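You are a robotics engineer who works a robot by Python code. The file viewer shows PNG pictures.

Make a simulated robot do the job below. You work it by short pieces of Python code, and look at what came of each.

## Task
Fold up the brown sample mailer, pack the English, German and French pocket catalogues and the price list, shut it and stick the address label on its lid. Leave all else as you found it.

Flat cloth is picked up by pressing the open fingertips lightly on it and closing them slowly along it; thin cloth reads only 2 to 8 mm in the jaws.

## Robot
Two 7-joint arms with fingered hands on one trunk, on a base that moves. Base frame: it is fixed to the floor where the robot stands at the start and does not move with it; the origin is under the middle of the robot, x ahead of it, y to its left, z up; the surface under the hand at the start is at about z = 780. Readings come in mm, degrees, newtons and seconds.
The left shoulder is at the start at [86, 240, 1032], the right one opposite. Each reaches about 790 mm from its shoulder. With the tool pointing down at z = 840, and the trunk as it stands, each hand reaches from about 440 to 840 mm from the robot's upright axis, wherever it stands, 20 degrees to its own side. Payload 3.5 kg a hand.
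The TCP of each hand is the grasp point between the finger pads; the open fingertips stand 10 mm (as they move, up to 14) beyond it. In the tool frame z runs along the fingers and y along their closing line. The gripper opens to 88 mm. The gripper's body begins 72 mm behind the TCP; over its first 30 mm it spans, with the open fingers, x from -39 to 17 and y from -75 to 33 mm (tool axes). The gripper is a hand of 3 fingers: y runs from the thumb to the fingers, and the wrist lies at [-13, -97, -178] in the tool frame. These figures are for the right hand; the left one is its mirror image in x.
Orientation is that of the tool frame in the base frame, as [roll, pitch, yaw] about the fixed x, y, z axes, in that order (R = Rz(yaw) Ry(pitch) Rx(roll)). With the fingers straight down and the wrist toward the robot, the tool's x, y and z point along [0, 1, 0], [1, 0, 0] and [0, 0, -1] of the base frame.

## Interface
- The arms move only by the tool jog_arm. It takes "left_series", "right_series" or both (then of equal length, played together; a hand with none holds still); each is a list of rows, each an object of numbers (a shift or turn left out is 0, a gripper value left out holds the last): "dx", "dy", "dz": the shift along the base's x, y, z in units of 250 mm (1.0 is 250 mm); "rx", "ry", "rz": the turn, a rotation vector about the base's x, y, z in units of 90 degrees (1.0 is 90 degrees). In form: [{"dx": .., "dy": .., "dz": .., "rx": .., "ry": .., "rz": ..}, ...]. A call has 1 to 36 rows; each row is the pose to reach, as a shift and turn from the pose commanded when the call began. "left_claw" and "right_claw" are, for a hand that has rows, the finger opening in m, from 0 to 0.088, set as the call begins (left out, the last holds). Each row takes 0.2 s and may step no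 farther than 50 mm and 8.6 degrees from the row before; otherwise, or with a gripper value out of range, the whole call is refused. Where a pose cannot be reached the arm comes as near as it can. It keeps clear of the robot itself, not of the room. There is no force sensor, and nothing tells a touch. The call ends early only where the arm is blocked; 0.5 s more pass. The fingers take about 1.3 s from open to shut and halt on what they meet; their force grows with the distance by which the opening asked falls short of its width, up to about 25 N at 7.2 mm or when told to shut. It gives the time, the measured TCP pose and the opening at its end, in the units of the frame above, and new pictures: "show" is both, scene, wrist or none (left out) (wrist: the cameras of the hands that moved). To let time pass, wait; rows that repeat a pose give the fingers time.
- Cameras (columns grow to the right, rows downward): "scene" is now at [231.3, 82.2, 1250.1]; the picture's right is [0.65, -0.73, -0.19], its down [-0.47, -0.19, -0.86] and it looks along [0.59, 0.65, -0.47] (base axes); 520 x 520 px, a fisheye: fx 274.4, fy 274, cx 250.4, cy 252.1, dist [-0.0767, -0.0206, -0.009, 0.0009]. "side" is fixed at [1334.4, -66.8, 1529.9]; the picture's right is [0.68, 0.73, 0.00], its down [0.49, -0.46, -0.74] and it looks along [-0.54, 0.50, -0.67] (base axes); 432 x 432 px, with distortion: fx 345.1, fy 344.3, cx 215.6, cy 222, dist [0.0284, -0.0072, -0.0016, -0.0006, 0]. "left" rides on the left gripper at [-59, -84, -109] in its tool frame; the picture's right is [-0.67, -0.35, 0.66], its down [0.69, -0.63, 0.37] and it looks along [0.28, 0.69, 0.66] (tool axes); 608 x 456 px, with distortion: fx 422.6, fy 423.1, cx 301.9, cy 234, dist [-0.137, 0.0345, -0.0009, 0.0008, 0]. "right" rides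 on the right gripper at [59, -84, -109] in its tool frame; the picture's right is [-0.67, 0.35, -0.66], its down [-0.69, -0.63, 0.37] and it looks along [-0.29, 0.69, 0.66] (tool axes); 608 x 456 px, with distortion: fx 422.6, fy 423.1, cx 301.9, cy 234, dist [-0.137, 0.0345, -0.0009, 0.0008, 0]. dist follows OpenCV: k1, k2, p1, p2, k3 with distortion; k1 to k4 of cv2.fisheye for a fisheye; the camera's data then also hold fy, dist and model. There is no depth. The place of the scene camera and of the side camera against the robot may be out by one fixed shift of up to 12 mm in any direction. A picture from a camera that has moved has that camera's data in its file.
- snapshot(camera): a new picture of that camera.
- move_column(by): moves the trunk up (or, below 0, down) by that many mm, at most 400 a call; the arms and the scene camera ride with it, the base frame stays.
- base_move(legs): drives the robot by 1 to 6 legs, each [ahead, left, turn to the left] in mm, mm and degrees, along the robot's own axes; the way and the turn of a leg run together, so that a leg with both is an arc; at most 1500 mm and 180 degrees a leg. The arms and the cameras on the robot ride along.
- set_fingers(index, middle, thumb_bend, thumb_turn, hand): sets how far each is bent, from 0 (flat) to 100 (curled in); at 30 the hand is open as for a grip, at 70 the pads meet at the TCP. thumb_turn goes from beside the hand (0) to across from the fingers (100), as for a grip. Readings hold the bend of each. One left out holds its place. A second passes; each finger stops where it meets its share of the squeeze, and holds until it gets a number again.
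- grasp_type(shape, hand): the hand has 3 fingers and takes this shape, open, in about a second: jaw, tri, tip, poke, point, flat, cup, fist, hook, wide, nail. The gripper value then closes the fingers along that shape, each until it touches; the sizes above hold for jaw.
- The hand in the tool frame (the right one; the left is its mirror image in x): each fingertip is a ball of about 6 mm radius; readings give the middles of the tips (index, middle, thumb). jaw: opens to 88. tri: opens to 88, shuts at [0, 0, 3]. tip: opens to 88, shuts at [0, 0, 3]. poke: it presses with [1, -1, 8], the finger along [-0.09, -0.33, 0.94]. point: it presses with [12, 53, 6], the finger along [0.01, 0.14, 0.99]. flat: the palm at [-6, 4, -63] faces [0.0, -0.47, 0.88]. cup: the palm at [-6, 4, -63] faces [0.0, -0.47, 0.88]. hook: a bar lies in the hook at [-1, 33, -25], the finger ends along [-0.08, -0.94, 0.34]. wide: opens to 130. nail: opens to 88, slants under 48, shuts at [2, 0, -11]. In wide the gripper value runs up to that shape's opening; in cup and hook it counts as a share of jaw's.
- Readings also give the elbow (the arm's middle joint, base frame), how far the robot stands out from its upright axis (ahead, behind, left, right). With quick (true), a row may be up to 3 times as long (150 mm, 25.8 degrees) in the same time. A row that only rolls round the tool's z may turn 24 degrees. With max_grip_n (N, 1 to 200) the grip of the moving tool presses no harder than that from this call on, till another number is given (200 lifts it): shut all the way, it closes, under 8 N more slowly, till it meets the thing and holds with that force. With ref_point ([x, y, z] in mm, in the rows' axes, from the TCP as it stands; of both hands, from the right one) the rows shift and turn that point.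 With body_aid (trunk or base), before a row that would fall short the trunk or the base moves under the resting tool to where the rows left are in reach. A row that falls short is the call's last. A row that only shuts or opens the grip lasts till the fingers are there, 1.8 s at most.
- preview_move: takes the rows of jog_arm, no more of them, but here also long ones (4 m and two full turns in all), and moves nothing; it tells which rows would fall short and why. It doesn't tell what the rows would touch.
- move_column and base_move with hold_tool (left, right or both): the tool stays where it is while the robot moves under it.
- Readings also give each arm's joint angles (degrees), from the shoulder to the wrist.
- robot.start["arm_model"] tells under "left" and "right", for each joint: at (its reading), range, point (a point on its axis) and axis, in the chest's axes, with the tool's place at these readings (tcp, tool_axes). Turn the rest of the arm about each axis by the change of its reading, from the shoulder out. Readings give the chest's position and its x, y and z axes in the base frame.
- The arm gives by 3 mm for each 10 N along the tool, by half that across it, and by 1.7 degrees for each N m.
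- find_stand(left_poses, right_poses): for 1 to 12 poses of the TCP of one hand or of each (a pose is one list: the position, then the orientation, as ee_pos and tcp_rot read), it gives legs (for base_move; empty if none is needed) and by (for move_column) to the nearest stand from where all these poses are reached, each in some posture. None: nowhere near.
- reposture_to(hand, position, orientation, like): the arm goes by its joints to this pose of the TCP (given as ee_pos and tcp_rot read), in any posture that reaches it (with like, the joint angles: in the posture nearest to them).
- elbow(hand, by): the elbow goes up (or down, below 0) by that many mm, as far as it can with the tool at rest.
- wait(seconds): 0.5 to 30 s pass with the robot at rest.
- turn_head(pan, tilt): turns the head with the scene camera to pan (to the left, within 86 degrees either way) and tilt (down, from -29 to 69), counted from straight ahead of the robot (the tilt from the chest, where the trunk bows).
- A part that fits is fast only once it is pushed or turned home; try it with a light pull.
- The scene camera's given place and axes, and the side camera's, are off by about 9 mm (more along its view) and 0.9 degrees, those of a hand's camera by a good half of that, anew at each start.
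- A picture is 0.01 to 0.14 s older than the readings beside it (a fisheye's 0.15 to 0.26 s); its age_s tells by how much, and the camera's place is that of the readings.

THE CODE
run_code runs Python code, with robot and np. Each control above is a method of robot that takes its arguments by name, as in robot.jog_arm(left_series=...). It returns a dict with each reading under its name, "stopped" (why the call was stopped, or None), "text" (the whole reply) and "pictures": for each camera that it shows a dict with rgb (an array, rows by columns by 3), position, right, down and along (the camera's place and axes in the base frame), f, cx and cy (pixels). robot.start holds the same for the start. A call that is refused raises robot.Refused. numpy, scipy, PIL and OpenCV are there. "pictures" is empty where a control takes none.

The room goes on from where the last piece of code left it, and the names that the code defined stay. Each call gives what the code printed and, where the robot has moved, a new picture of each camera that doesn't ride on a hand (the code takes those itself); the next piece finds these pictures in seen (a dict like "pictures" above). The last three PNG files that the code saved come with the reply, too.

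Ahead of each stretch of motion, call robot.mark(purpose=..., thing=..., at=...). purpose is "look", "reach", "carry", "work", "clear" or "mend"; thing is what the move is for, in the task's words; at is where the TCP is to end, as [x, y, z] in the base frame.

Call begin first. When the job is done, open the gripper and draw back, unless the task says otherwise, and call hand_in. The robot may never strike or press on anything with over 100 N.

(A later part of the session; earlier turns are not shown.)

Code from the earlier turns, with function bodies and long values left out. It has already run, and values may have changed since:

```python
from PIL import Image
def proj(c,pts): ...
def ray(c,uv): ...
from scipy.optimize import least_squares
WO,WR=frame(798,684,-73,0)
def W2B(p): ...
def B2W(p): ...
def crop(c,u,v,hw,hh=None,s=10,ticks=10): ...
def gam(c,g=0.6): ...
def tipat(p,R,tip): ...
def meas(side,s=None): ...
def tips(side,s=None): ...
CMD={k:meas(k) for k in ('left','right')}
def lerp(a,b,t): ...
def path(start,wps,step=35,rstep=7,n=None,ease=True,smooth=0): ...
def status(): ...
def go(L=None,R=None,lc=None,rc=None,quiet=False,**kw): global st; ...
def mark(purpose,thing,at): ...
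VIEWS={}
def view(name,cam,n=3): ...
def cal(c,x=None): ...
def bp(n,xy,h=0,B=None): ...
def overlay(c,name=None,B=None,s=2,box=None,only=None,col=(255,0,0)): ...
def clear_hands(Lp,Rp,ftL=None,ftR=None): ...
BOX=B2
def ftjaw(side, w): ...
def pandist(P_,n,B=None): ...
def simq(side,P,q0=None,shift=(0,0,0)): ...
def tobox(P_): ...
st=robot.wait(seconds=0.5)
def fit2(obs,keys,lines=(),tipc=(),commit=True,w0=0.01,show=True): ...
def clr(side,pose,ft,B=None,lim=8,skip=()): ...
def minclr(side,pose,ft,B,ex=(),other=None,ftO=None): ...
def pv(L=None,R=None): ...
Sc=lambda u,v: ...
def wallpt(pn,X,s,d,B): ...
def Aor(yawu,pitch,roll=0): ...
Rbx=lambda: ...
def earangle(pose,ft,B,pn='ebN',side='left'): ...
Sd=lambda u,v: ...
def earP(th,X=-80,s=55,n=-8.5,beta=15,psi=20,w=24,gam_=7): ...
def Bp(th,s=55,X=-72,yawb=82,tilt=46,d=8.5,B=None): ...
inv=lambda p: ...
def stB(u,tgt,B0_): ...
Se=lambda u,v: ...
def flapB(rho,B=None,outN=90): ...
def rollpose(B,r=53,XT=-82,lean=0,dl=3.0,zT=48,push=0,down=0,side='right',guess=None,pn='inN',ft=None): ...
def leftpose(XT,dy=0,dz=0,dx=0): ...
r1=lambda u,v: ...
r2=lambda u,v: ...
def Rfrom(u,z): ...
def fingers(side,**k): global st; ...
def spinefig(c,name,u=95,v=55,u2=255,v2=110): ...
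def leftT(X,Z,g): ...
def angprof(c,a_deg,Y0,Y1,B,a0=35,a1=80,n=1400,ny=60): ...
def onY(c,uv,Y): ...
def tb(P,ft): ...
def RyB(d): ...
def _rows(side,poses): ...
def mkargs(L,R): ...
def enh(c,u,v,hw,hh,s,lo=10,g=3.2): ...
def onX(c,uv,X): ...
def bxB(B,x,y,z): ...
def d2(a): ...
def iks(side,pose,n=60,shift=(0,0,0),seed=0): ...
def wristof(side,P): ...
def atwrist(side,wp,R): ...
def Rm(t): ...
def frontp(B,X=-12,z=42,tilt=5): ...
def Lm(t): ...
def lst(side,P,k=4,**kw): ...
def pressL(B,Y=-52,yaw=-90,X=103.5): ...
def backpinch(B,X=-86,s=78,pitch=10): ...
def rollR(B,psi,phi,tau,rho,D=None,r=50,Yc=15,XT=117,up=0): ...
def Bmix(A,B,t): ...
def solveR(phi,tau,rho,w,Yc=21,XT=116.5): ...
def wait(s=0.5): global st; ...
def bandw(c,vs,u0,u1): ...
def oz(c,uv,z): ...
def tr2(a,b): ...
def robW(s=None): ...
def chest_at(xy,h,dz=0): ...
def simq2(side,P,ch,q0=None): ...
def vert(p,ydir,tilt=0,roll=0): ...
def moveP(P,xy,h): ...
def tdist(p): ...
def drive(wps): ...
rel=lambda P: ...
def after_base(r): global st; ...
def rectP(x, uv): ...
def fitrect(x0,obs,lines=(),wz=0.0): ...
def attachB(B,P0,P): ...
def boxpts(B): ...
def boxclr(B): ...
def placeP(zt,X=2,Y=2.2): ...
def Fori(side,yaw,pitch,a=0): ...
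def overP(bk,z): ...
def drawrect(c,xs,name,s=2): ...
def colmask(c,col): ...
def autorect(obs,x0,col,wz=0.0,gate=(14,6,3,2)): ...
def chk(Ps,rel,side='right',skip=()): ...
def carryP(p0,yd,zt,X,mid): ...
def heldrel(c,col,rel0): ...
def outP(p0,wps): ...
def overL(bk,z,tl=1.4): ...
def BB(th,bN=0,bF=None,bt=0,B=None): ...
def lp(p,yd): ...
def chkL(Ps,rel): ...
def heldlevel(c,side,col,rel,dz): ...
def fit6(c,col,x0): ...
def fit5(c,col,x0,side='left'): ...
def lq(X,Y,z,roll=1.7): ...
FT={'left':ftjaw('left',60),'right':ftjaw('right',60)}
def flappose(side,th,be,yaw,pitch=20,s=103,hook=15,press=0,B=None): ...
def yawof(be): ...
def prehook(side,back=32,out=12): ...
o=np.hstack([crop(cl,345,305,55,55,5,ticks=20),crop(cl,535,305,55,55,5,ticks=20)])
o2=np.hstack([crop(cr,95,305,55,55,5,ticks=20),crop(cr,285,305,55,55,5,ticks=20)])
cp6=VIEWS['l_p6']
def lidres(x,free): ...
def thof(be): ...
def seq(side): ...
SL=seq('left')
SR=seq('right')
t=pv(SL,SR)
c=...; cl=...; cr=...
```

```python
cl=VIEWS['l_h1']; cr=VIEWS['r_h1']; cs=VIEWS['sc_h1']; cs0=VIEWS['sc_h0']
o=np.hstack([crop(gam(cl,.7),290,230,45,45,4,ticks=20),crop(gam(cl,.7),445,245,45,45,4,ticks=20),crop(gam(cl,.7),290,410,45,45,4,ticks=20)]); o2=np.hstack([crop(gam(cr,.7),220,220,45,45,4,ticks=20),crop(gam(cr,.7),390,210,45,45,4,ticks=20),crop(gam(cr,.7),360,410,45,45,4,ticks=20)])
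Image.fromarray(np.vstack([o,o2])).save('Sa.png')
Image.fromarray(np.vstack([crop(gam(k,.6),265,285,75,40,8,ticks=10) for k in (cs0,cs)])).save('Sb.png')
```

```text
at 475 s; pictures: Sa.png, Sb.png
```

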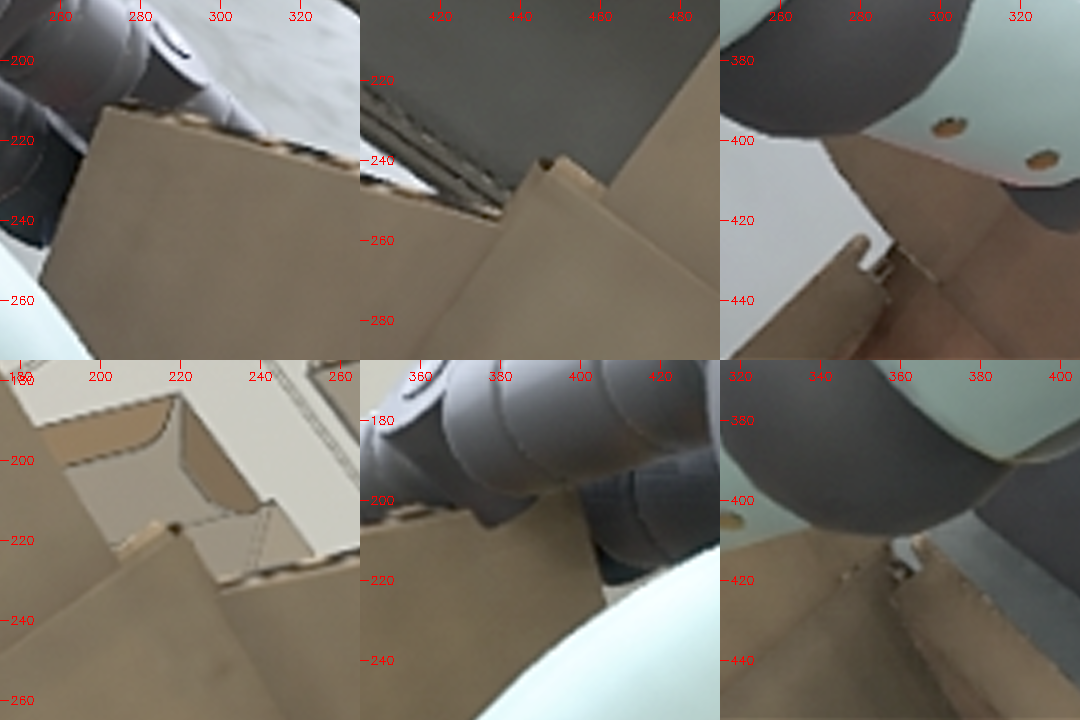

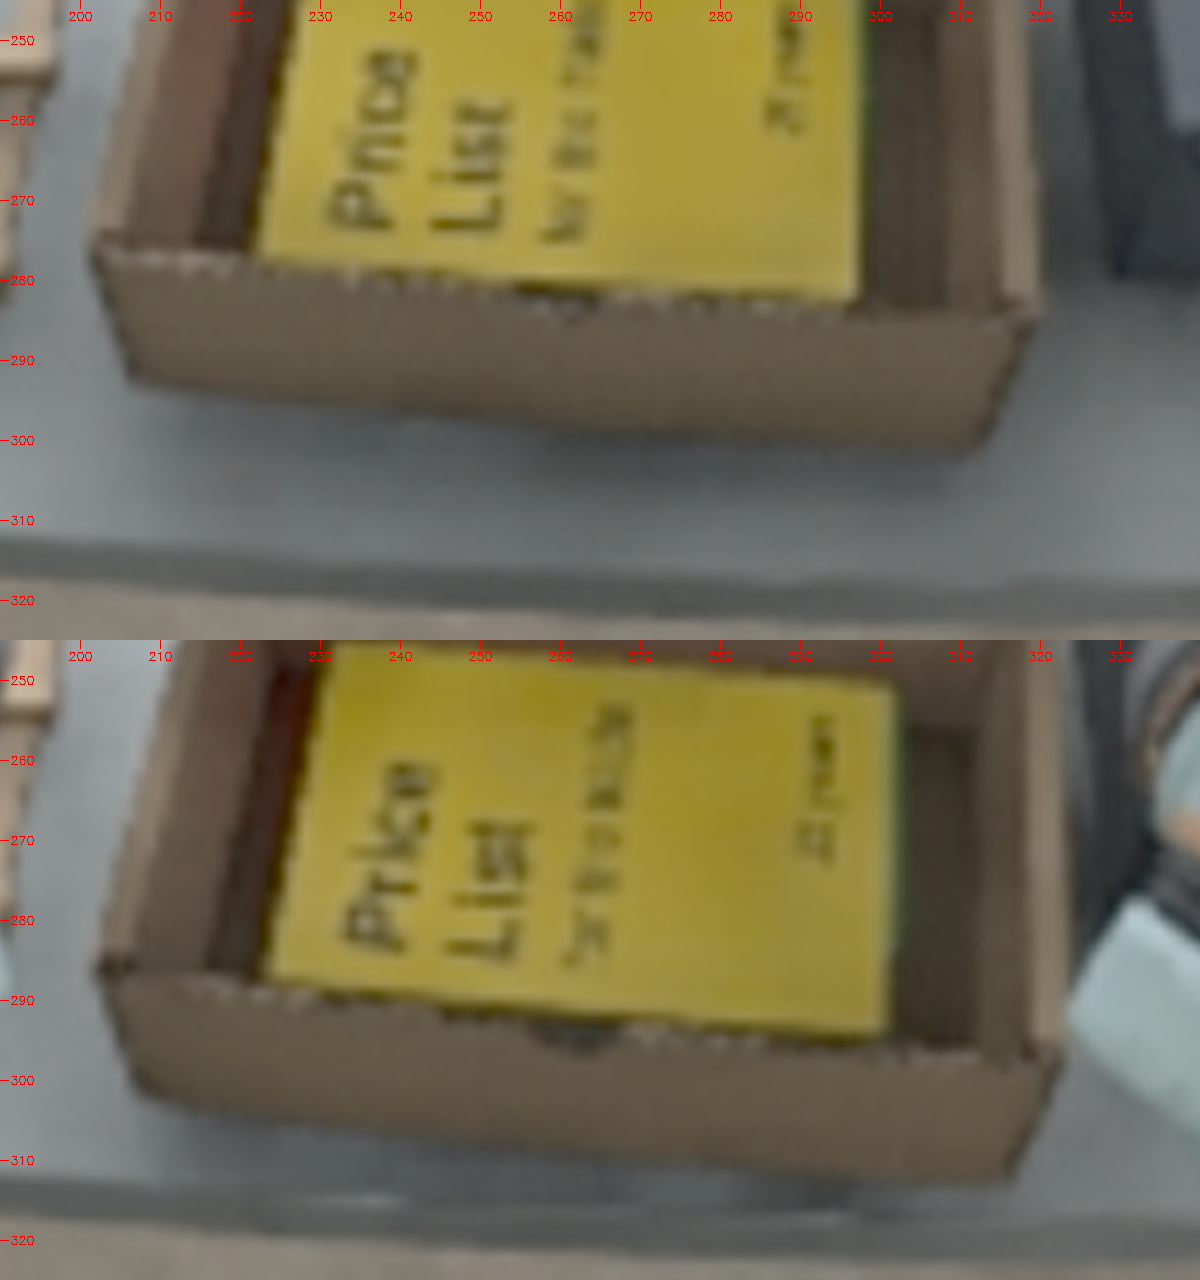

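```python
BOLD=dict(BOX)
FP_=[('front',(-108.2,-140.5),-2),('front',(108.2,-140.5),-2),('front',(-108.2,-71.3),-2),('front',(108.2,-71.3),-2)]
uv0=np.array([(202,277),(319,285.5),(206.5,292.5),(313,301.5)]); uv1=np.array([(202.5,286.5),(322,298),(207.5,301.5),(316.5,313)])
bias=uv0-np.array([proj(cal(cs0),W2B(bp(*f,BOLD))) for f in FP_]); print(bias.round(1))
obs=[(cs,f,u-b) for f,u,b in zip(FP_,uv1,bias)]
Bs=fit2(obs,['x','y','a'],commit=False)
obs+=[(cl,('lid',(-99.5,280.8),0),(446.5,243)),(cl,('dN',(-99.5,273.5),0),(434.5,256)),(cl,('dN',(-160,252.3),0),(270.5,212.5)),(cl,('lid',(-95,280.8),0),(461.5,250)),(cl,('lid',(-99.5,141.3),0),(300,436)),
      (cr,('lid',(99.5,280.8),0),(218.5,219)),(cr,('dF',(99.5,273.5),0),(230,232.5)),(cr,('lid',(95,280.8),0),(205,226)),(cr,('lid',(99.5,141.3),0),(345,422))]
lines=[(cl,('dN',(-160,252),(-160,203),0),(255,254)),(cr,('dF',(160,252),(160,203),0),(400,203)),(cr,('dF',(160,252),(160,203),0),(406,225)),(cr,('dF',(99.5,273.5),(160,252.3),0),(366,204.5))]
B1_=fit2(obs,['x','y','a','back','lid','dN','dF'],lines,commit=False)
B2_=fit2(obs,['x','y','a','back','lid','dN','dF','roll'],lines,commit=False)
for side in ('left','right'): print(side,clr(side,meas(side),np.array(st[side+'_fingertips']),B1_,8))
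overlay(gam(cl,0.8),'Sa.png',B1_); overlay(gam(cr,0.8),'Sb.png',B1_); overlay(cs,'h.png',B1_,s=4,box=(150,120,410,330))
```

```text
[[-3.   1.9]
 [ 0.2  3.4]
 [-3.7  0.5]
 [ 0.6  3.1]]
{'x': 277.0, 'y': -426.8, 'a': -4.6} resid [[0.3, 0.1], [0.4, 0.0], [-0.1, -0.1], [-0.7, -0.0]] []
{'x': 278.1, 'y': -429.3, 'a': -4.2, 'back': 84.0, 'lid': 13.3, 'dN': 6.9, 'dF': 10.7} resid [[0.9, 1.7], [1.4, 0.8], [0.4, 1.3], [0.2, 0.7], [1.8, -3.1], [2.2, 0.7], [-1.2, -4.3], [-1.2, -1.5], [0.8, 0.6], [1.3, -1.0], [-0.5, 2.9], [2.8, 0.3], [-2.1, -2.9]] [-2.6, 0.9, 0.5, 1.5]
{'x': 278.2, 'y': -428.8, 'a': -4.3, 'back': 85.6, 'lid': 11.8, 'dN': 8.5, 'dF': 12.3, 'roll': -1.4} resid [[0.9, 0.1], [1.5, -0.6], [0.3, 0.6], [0.3, 0.2], [2.2, -2.2], [2.9, 1.3], [-0.1, -1.3], [-1.1, -0.9], [0.0, 2.0], [0.4, -0.2], [-1.4, 3.5], [2.3, 0.9], [-0.8, -1.4]] [-1.2, -0.5, -0.5, -0.8]
left ['dN:m4:-4']
right ['dF:m3:-8']
at 475 s; pictures: Sa.png, Sb.png, h.png
```

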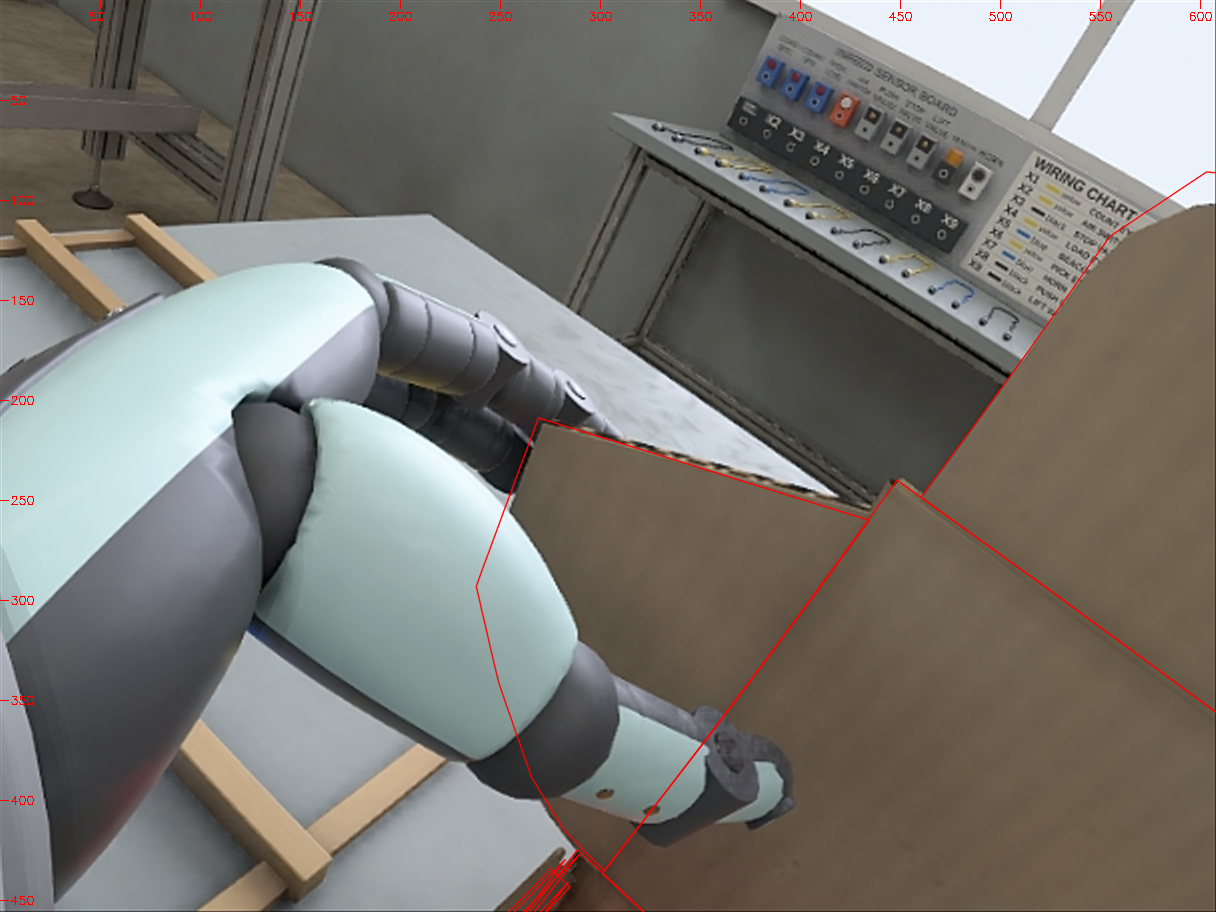

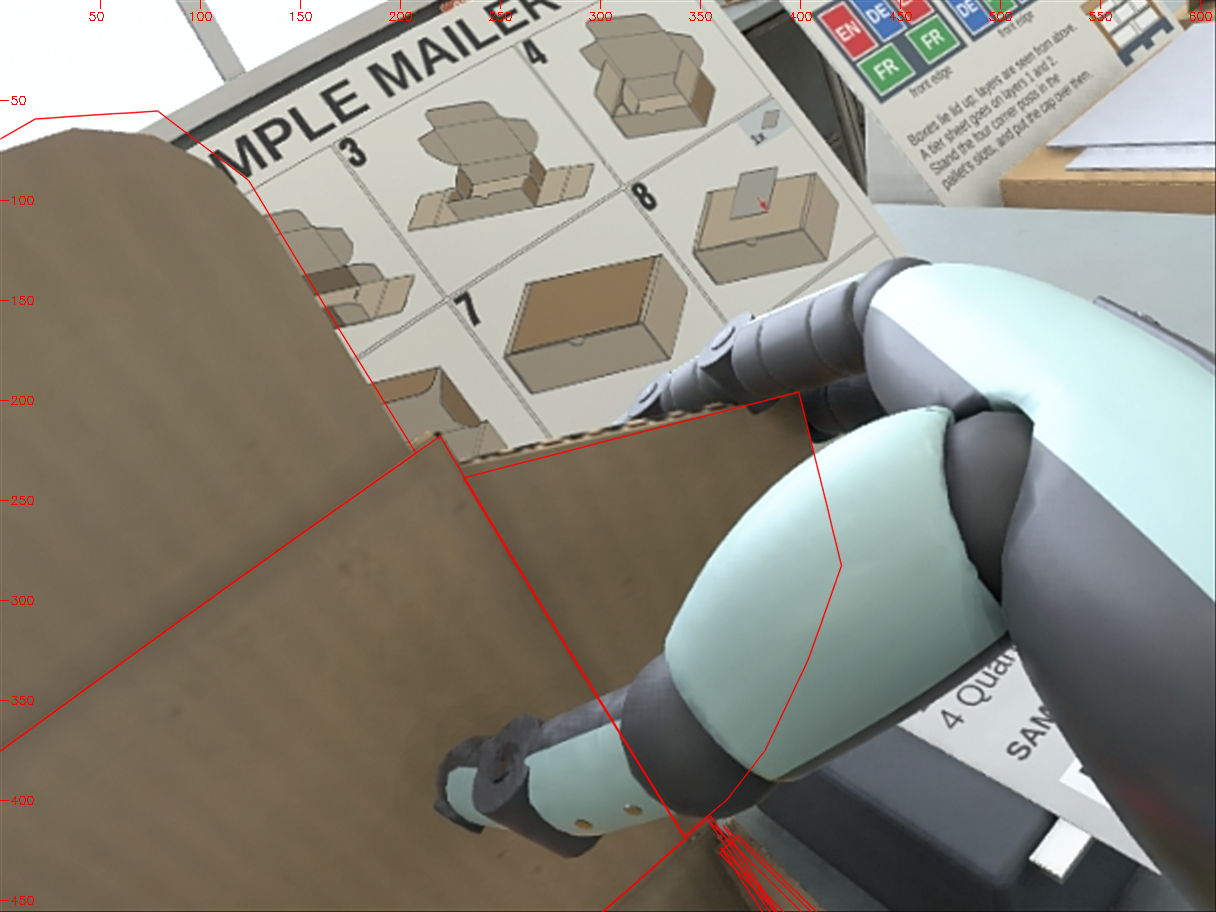

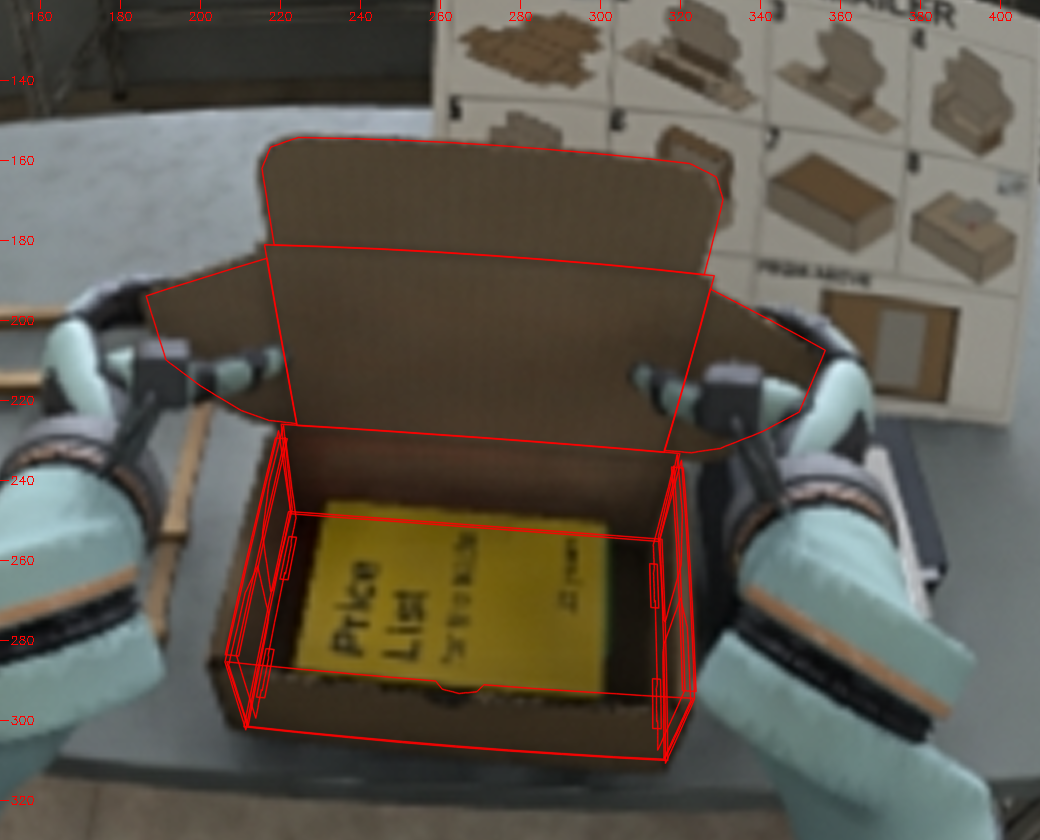

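```python
BOX.update({k:B1_[k] for k in ('x','y','a','back','lid','dN','dF')}); BOX.update(back=85,lid=12.4,y=-428.5,x=277.7,a=-4.3,dN=8,dF=11.5)
names=[k for k,v in VIEWS.items() if v.get('cam')=='right' and 'st' in v]
ws=sorted({(round(VIEWS[k]['st']['right_gripper_width']),VIEWS[k]['st']['right_shape']):k for k in names}.items()); print(ws)
o=[crop(gam(VIEWS[k],.6),365,195,85,70,3.5,ticks=20) for k in ('r_h0','r_g3','r_p6','r_g2')]
Image.fromarray(np.vstack([np.hstack(o[:2]),np.hstack(o[2:])])).save('Sa.png')
```

```text
[((0, 'jaw'), 'R18'), ((1, 'jaw'), 'r2'), ((2, 'jaw'), 'r3'), ((12, 'jaw'), 'r42'), ((13, 'jaw'), 'r39'), ((22, 'jaw'), 'r37'), ((26, 'jaw'), 'r43'), ((37, 'fingers'), 'r34'), ((40, 'fingers'), 'r31b'), ((41, 'fingers'), 'r32b'), ((42, 'fingers'), 'r33'), ((42, 'nail'), 'R4'), ((49, 'fingers'), 'r19'), ((52, 'fingers'), 'r15'), ((54, 'fingers'), 'r16'), ((55, 'fingers'), 'r17'), ((55, 'jaw'), 'r35'), ((56, 'jaw'), 'r36'), ((59, 'jaw'), 'R17'), ((60, 'jaw'), 'r0'), ((60, 'wide'), 'r_h0'), ((61, 'jaw'), 'R15'), ((61, 'wide'), 'r_h1'), ((62, 'jaw'), 'r30'), ((63, 'jaw'), 'R16'), ((69, 'fingers'), 'r14'), ((73, 'jaw'), 'R8'), ((75, 'jaw'), 'r13'), ((78, 'jaw'), 'r11'), ((79, 'jaw'), 'r8'), ((81, 'jaw'), 'R19'), ((83, 'jaw'), 'r5'), ((86, 'jaw'), 'r9'), ((88, 'jaw'), 'r7'), ((99, 'wide'), 'r_g4'), ((100, 'wide'), 'r_g5'), ((101, 'wide'), 'r_f5'), ((103, 'wide'), 'r_f3'), ((109, 'wide'), 'r_f'), ((110, 'wide'), 'r_p6'), ((120, 'wide'), 'r_f2'), ((122, 'wide'), 'r_g2'), ((128, 'wide'), 'r45')]
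at 475 s; pictures: Sa.png
```

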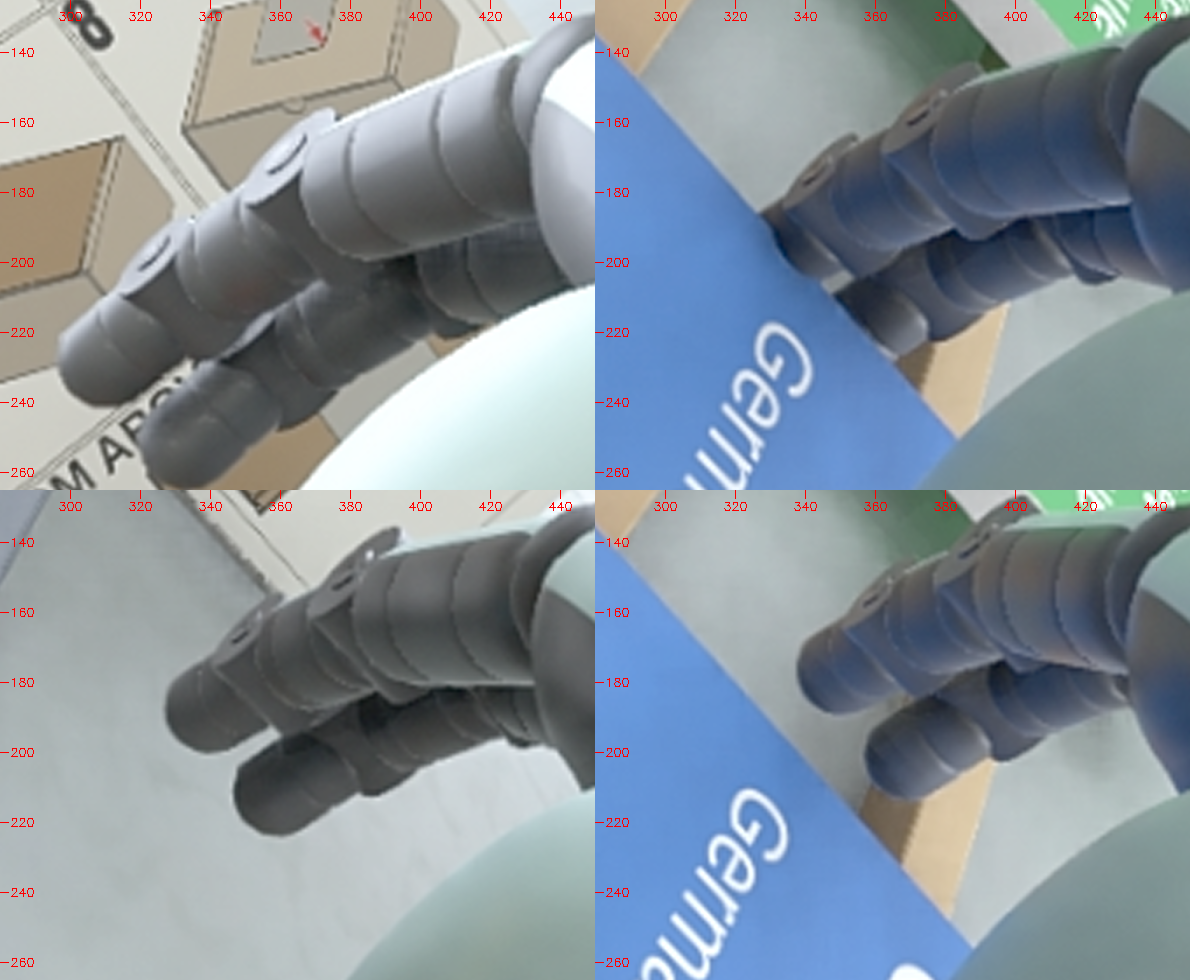

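```python
def intool(c,uv,x):
    cc=cal(c); p,R=meas('right',c['st']); o=(B2W(cc['position'])-p)@R; d=(WR.T@ray(cc,np.array(uv,float)))@R
    return o+d*(x-o[0])/d[0]
for k,pip,dip in (('r_h0',(361.5,168),(323,196.5)),('r_g3',(372,158),(342,176)),('r_p6',(378,150.5),(349,166)),('r_g2',(387,141),(359,156))):
    c=VIEWS[k]; t=np.array(c['st']['right_fingertips'][0]); a=intool(c,pip,13.5); b=intool(c,dip,12.2)
    sl=lambda u,v:round(np.degrees(np.arctan2(v[1]-u[1],v[2]-u[2])))
    print(k,c['st']['right_gripper_width'],'pip',a.round(1),'dip',b.round(1),'tip',t,'len',np.linalg.norm((b-a)[1:]).round(1),np.linalg.norm((t-b)[1:]).round(1),'slope mid',sl(a,b),'distal',sl(b,t))
for side,n,sg in (('left','dN',-1),('right','dF',1)):
    p,R=meas(side); print(side,'edge in tool',[( (bp(n,(sg*160,141.3+s),-1)-p)@R).round(1).tolist() for s in (111,95,80)],'thumb to lid',pandist(tips(side)[2],'lid')-6.5)
```

```text
r_h0 60.4 pip [ 13.5  46.  -27.4] dip [12.2 44.7 -5.9] tip [ 5.6 36.   2.4] len 21.6 12.0 slope mid -4 distal -46
r_g3 101.3 pip [ 13.5  36.6 -40.6] dip [ 12.2  41.2 -23.4] tip [ 5.2 54.8 -0.9] len 17.8 26.3 slope mid 15 distal 31
r_p6 109.9 pip [ 13.5  47.1 -37.9] dip [ 12.2  54.4 -19.5] tip [ 5.2 58.2 -3.8] len 19.8 16.2 slope mid 22 distal 14
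r_g2 122.3 pip [ 13.5  54.2 -39.6] dip [ 12.2  61.9 -21.7] tip [ 4.5 65.4 -8.5] len 19.5 13.7 slope mid 23 distal 15
left edge in tool [[-3.2, 33.2, -17.9], [11.2, 34.2, -10.9], [24.6, 35.1, -4.3]] thumb to lid [23.8]
right edge in tool [[-3.6, 42.3, -34.0], [-17.9, 43.4, -26.9], [-31.3, 44.4, -20.3]] thumb to lid [19.9]
at 475 s; pictures: none, as the robot has not moved
```

```python
for k in CMD: print(k,tobox(meas(k)[0]).round(1))
def pinchF(side,th,be,yaw,d=27,s=98,pitch=20,B=None):
    sg=-1 if side=='left' else 1; n='dN' if sg<0 else 'dF'; Bq=BB(th,be,B=B); R=Fori(side,yaw,pitch,Bq['a'])
    return tipat(bp(n,(sg*(99.5+d),141.3+s),-1,Bq),R,[0,0,3])
GL_=[lerp(CMD['left'],pinchF('left',2,15,45),f) for f in (0.35,0.65,0.88,1,1,1,1)]; GR_=[lerp(CMD['right'],pinchF('right',2,15,45),f) for f in (0.35,0.65,0.88,1,1,1,1)]
print(tobox(GL_[-1][0]).round(1),tobox(GR_[-1][0]).round(1))
K2=[(2,22,52),(1,30,58),(0,40,64),(0,52,69),(0,64,71),(1,76,71)]
F2L=[pinchF('left',*k) for k in K2]; F2R=[pinchF('right',*k) for k in K2]
print(pv(GL_+F2L,GR_+F2R)); print(clear_hands(F2L,F2R,ftjaw('left',2),ftjaw('right',2)))
for side,Ps in (('left',GL_[:4]+F2L),('right',GR_[:4]+F2R)):
    print([ (q.round().tolist(),round(e,1)) for q,e,el in simq(side,Ps)][3::3])
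for k,a in zip(K2,F2L): print(k,tobox(a[0]).round(),clr('left',a,ftjaw('left',2),BB(k[0],k[1]),10))
```

```text
left [-122.9   50.5  168.4]
right [105.2  54.5 168.8]
[-127.6   65.   167.5] [127.6  65.  167.5]
every row is in reach
[169. 139. 107.  78.  57.  46.]
[([31.0, 38.0, -26.0, 123.0, 16.0, -71.0, 145.0], np.float64(0.0)), ([31.0, 21.0, -28.0, 122.0, 1.0, -95.0, 155.0], np.float64(0.0)), ([31.0, 13.0, -31.0, 121.0, -6.0, -104.0, 159.0], np.float64(0.0))]
[([28.0, 22.0, -22.0, 123.0, 10.0, -77.0, 136.0], np.float64(0.0)), ([28.0, 6.0, -26.0, 120.0, -11.0, -93.0, 146.0], np.float64(0.0)), ([28.0, -1.0, -29.0, 117.0, -20.0, -99.0, 151.0], np.float64(0.0))]
(2, 22, 52) [-126.   62.  167.] ['dN:m3:-5']
(1, 30, 58) [-124.   60.  168.] ['dN:m3:-4']
(0, 40, 64) [-121.   58.  168.] ['dN:i_pip:-3']
(0, 52, 69) [-117.   53.  168.] ['dN:m_tip:-1']
(0, 64, 71) [-112.   50.  168.] ['dN:m_tip:-0']
(1, 76, 71) [-107.   47.  167.] ['dN:i_tip:-0']
at 475 s; pictures: scene, side
```

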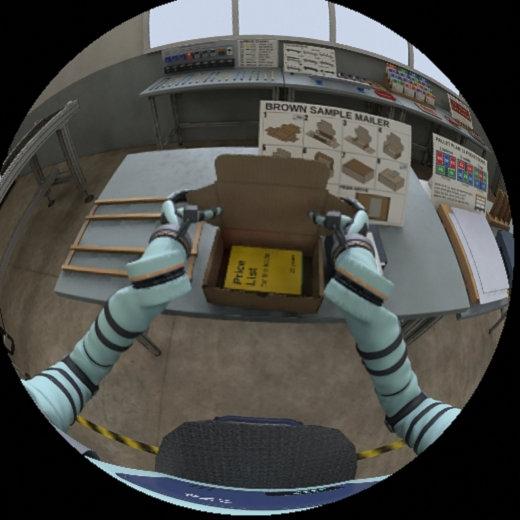

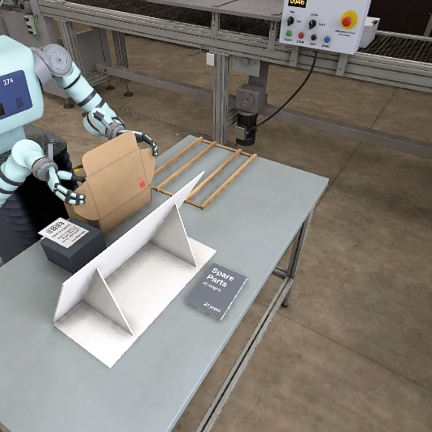

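```python
mark('mend',"mailer's dust flaps",GL_[-1][0])
r=go(GL_,GR_,lc=0,rc=0,max_grip_n=20); print(r['stopped'])
def look3(tag,B_):
    global cl,cr,cs
    cl=view('l_'+tag,'left'); overlay(gam(cl,0.75),'Sa.png',B_); cr=view('r_'+tag,'right'); overlay(gam(cr,0.75),'Sb.png',B_)
    cs=view('sc_'+tag,'scene'); overlay(gam(cs,0.8),'h.png',B_,s=4,box=(150,120,410,330))
look3('h2',BB(2,15))
```

```text
>> left joints allow a turn about the tool's z of: [60.0, -60.0]
  >> right joints allow a turn about the tool's z of: [50.0, -70.0]
left tcp [ 155.5 -355.6  950.1] off [ 0.2 -1.5  0.2] ang 0.4 w 38.0 q [ 30.  37. -26. 124.  16. -72. 145.] elbow [-117. -708.  889.]
    tips [[133.5, -325.1, 953.9], [137.3, -333.8, 940.9], [167.1, -363.8, 949.1]] tool [[-4.5, 37.5, 1.9], [8.7, 28.4, 3.7], [-0.3, -13.8, 3.5]] [41.0, 49.0, 64.0, 100.0]
right tcp [ 408.8 -374.9  949.5] off [-1.  -1.6 -0.4] ang 0.4 w 46.2 q [ 28.  22. -22. 124.  11. -78. 136.] elbow [ 604. -756.  852.]
    tips [[438.0, -342.9, 953.1], [437.2, -351.4, 939.8], [395.0, -382.1, 948.1]] tool [[5.3, 43.0, 3.8], [-9.2, 36.9, 2.9], [-0.1, -15.1, 3.7]] [36.0, 42.0, 64.0, 100.0]
None
at 481 s; pictures: scene, side, Sa.png, Sb.png, h.png
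```

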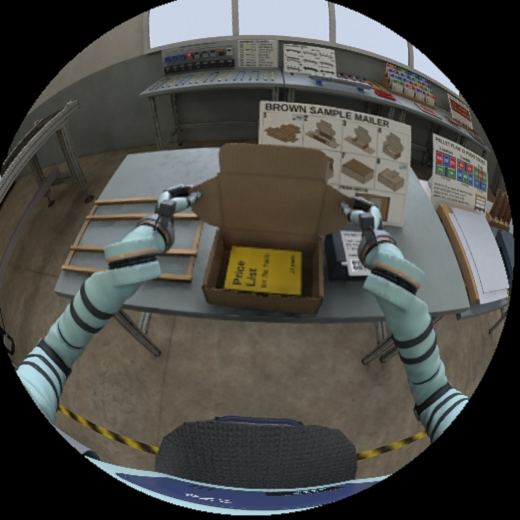

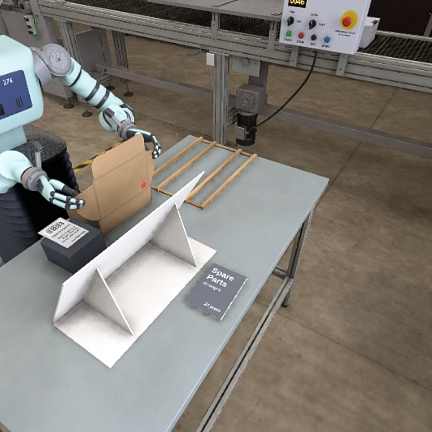

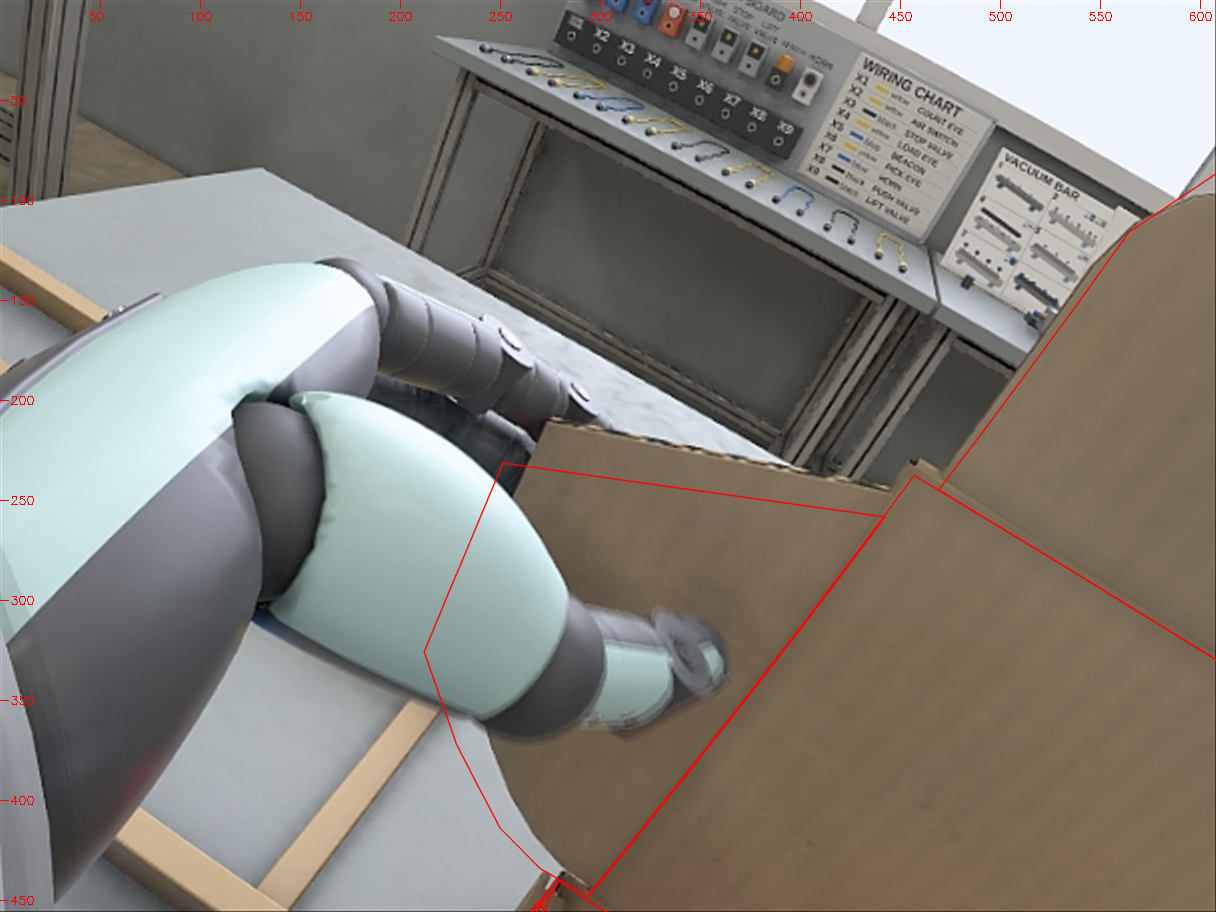

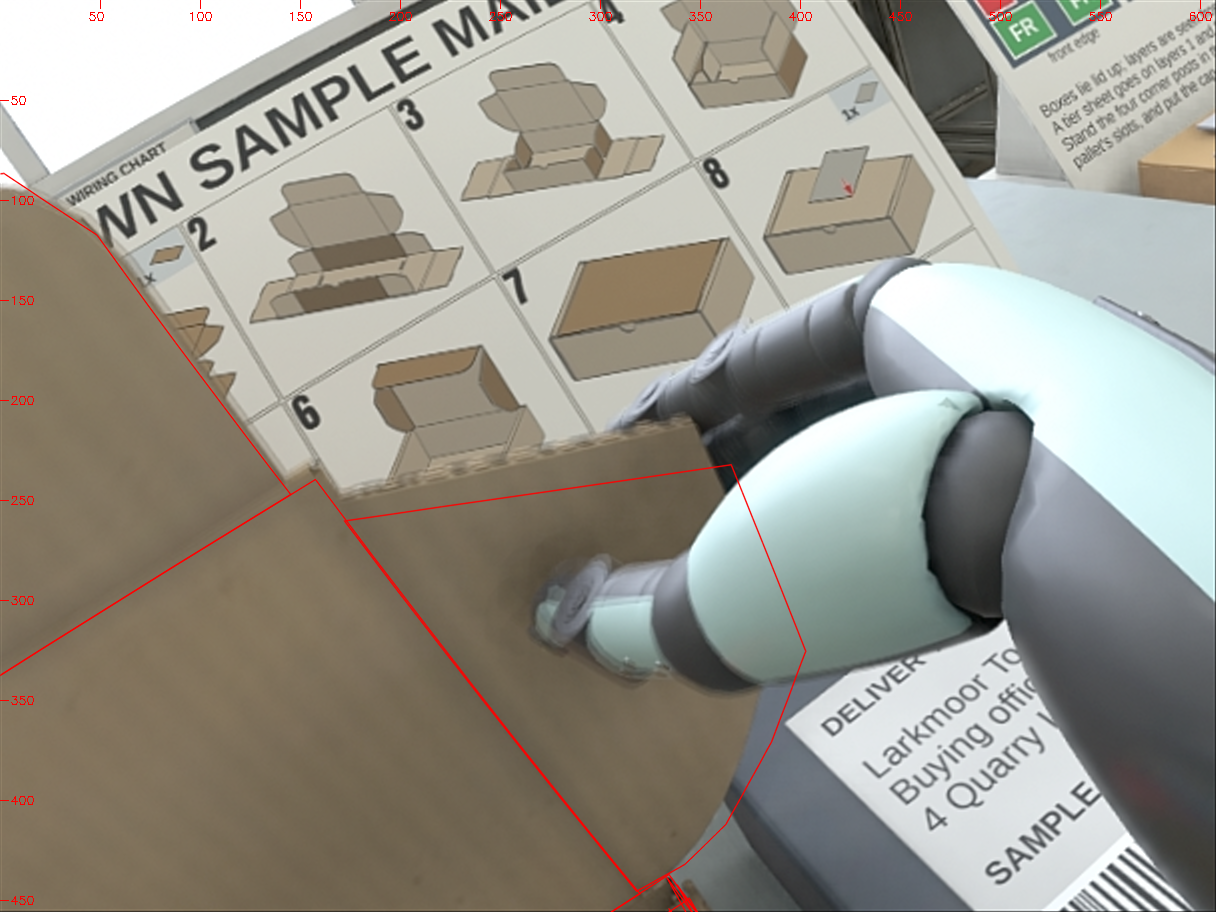

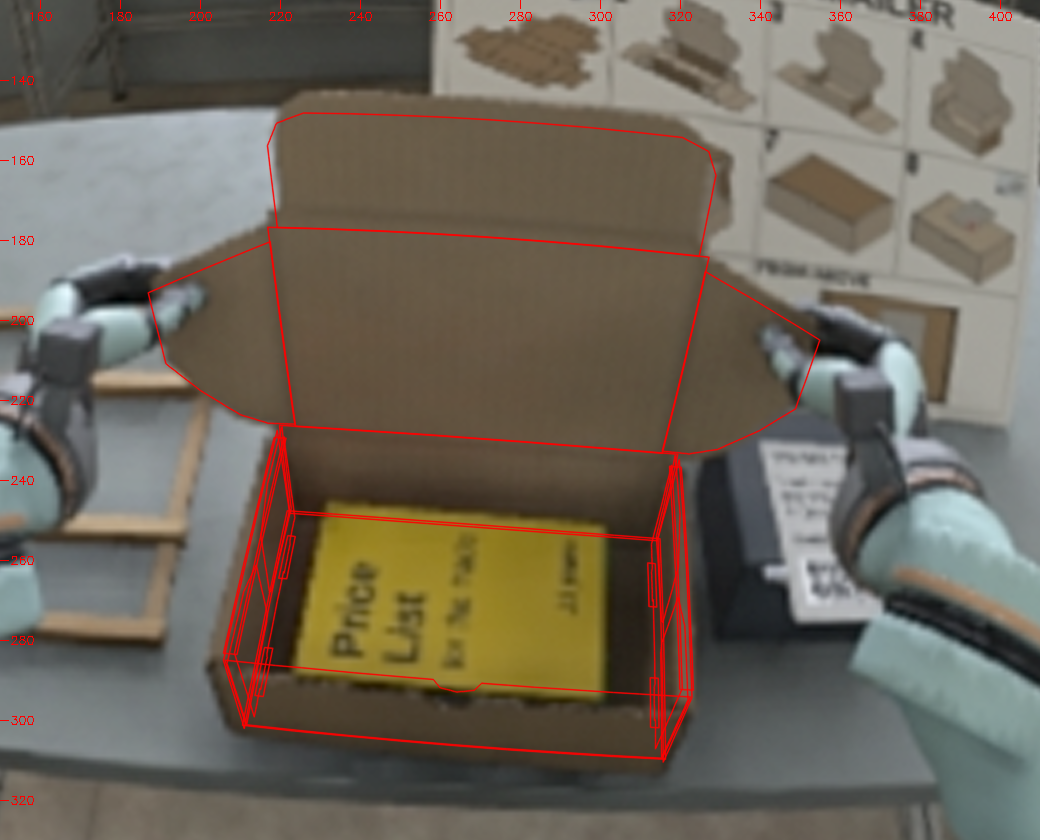

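```python
r=wait(1.0); status(); look3('h3',BB(2,15))
```

```text
left tcp [ 155.3 -357.1  950.7] off [-0.1 -3.   0.8] ang 0.5 w 9.6 q [ 31.  37. -26. 124.  16. -72. 144.] elbow [-121. -707.  892.]
    tips [[143.5, -337.9, 954.6], [140.8, -341.0, 941.4], [146.6, -349.3, 952.6]] tool [[-4.7, 22.3, 2.1], [9.1, 21.6, 2.8], [-1.2, 11.6, -2.1]] [56.0, 56.0, 70.0, 100.0]
right tcp [ 408.9 -374.4  949.6] off [-0.9 -1.2 -0.3] ang 0.3 w 23.1 q [ 28.  22. -22. 124.  11. -78. 136.] elbow [ 605. -754.  849.]
    tips [[428.7, -349.7, 951.6], [427.1, -360.1, 940.1], [419.9, -367.0, 950.9]] tool [[4.0, 31.1, 4.9], [-9.2, 23.2, 2.4], [0.7, 13.2, -1.9]] [46.0, 55.0, 71.0, 100.0]
at 482 s; pictures: scene, side, Sa.png, Sb.png, h.png
```

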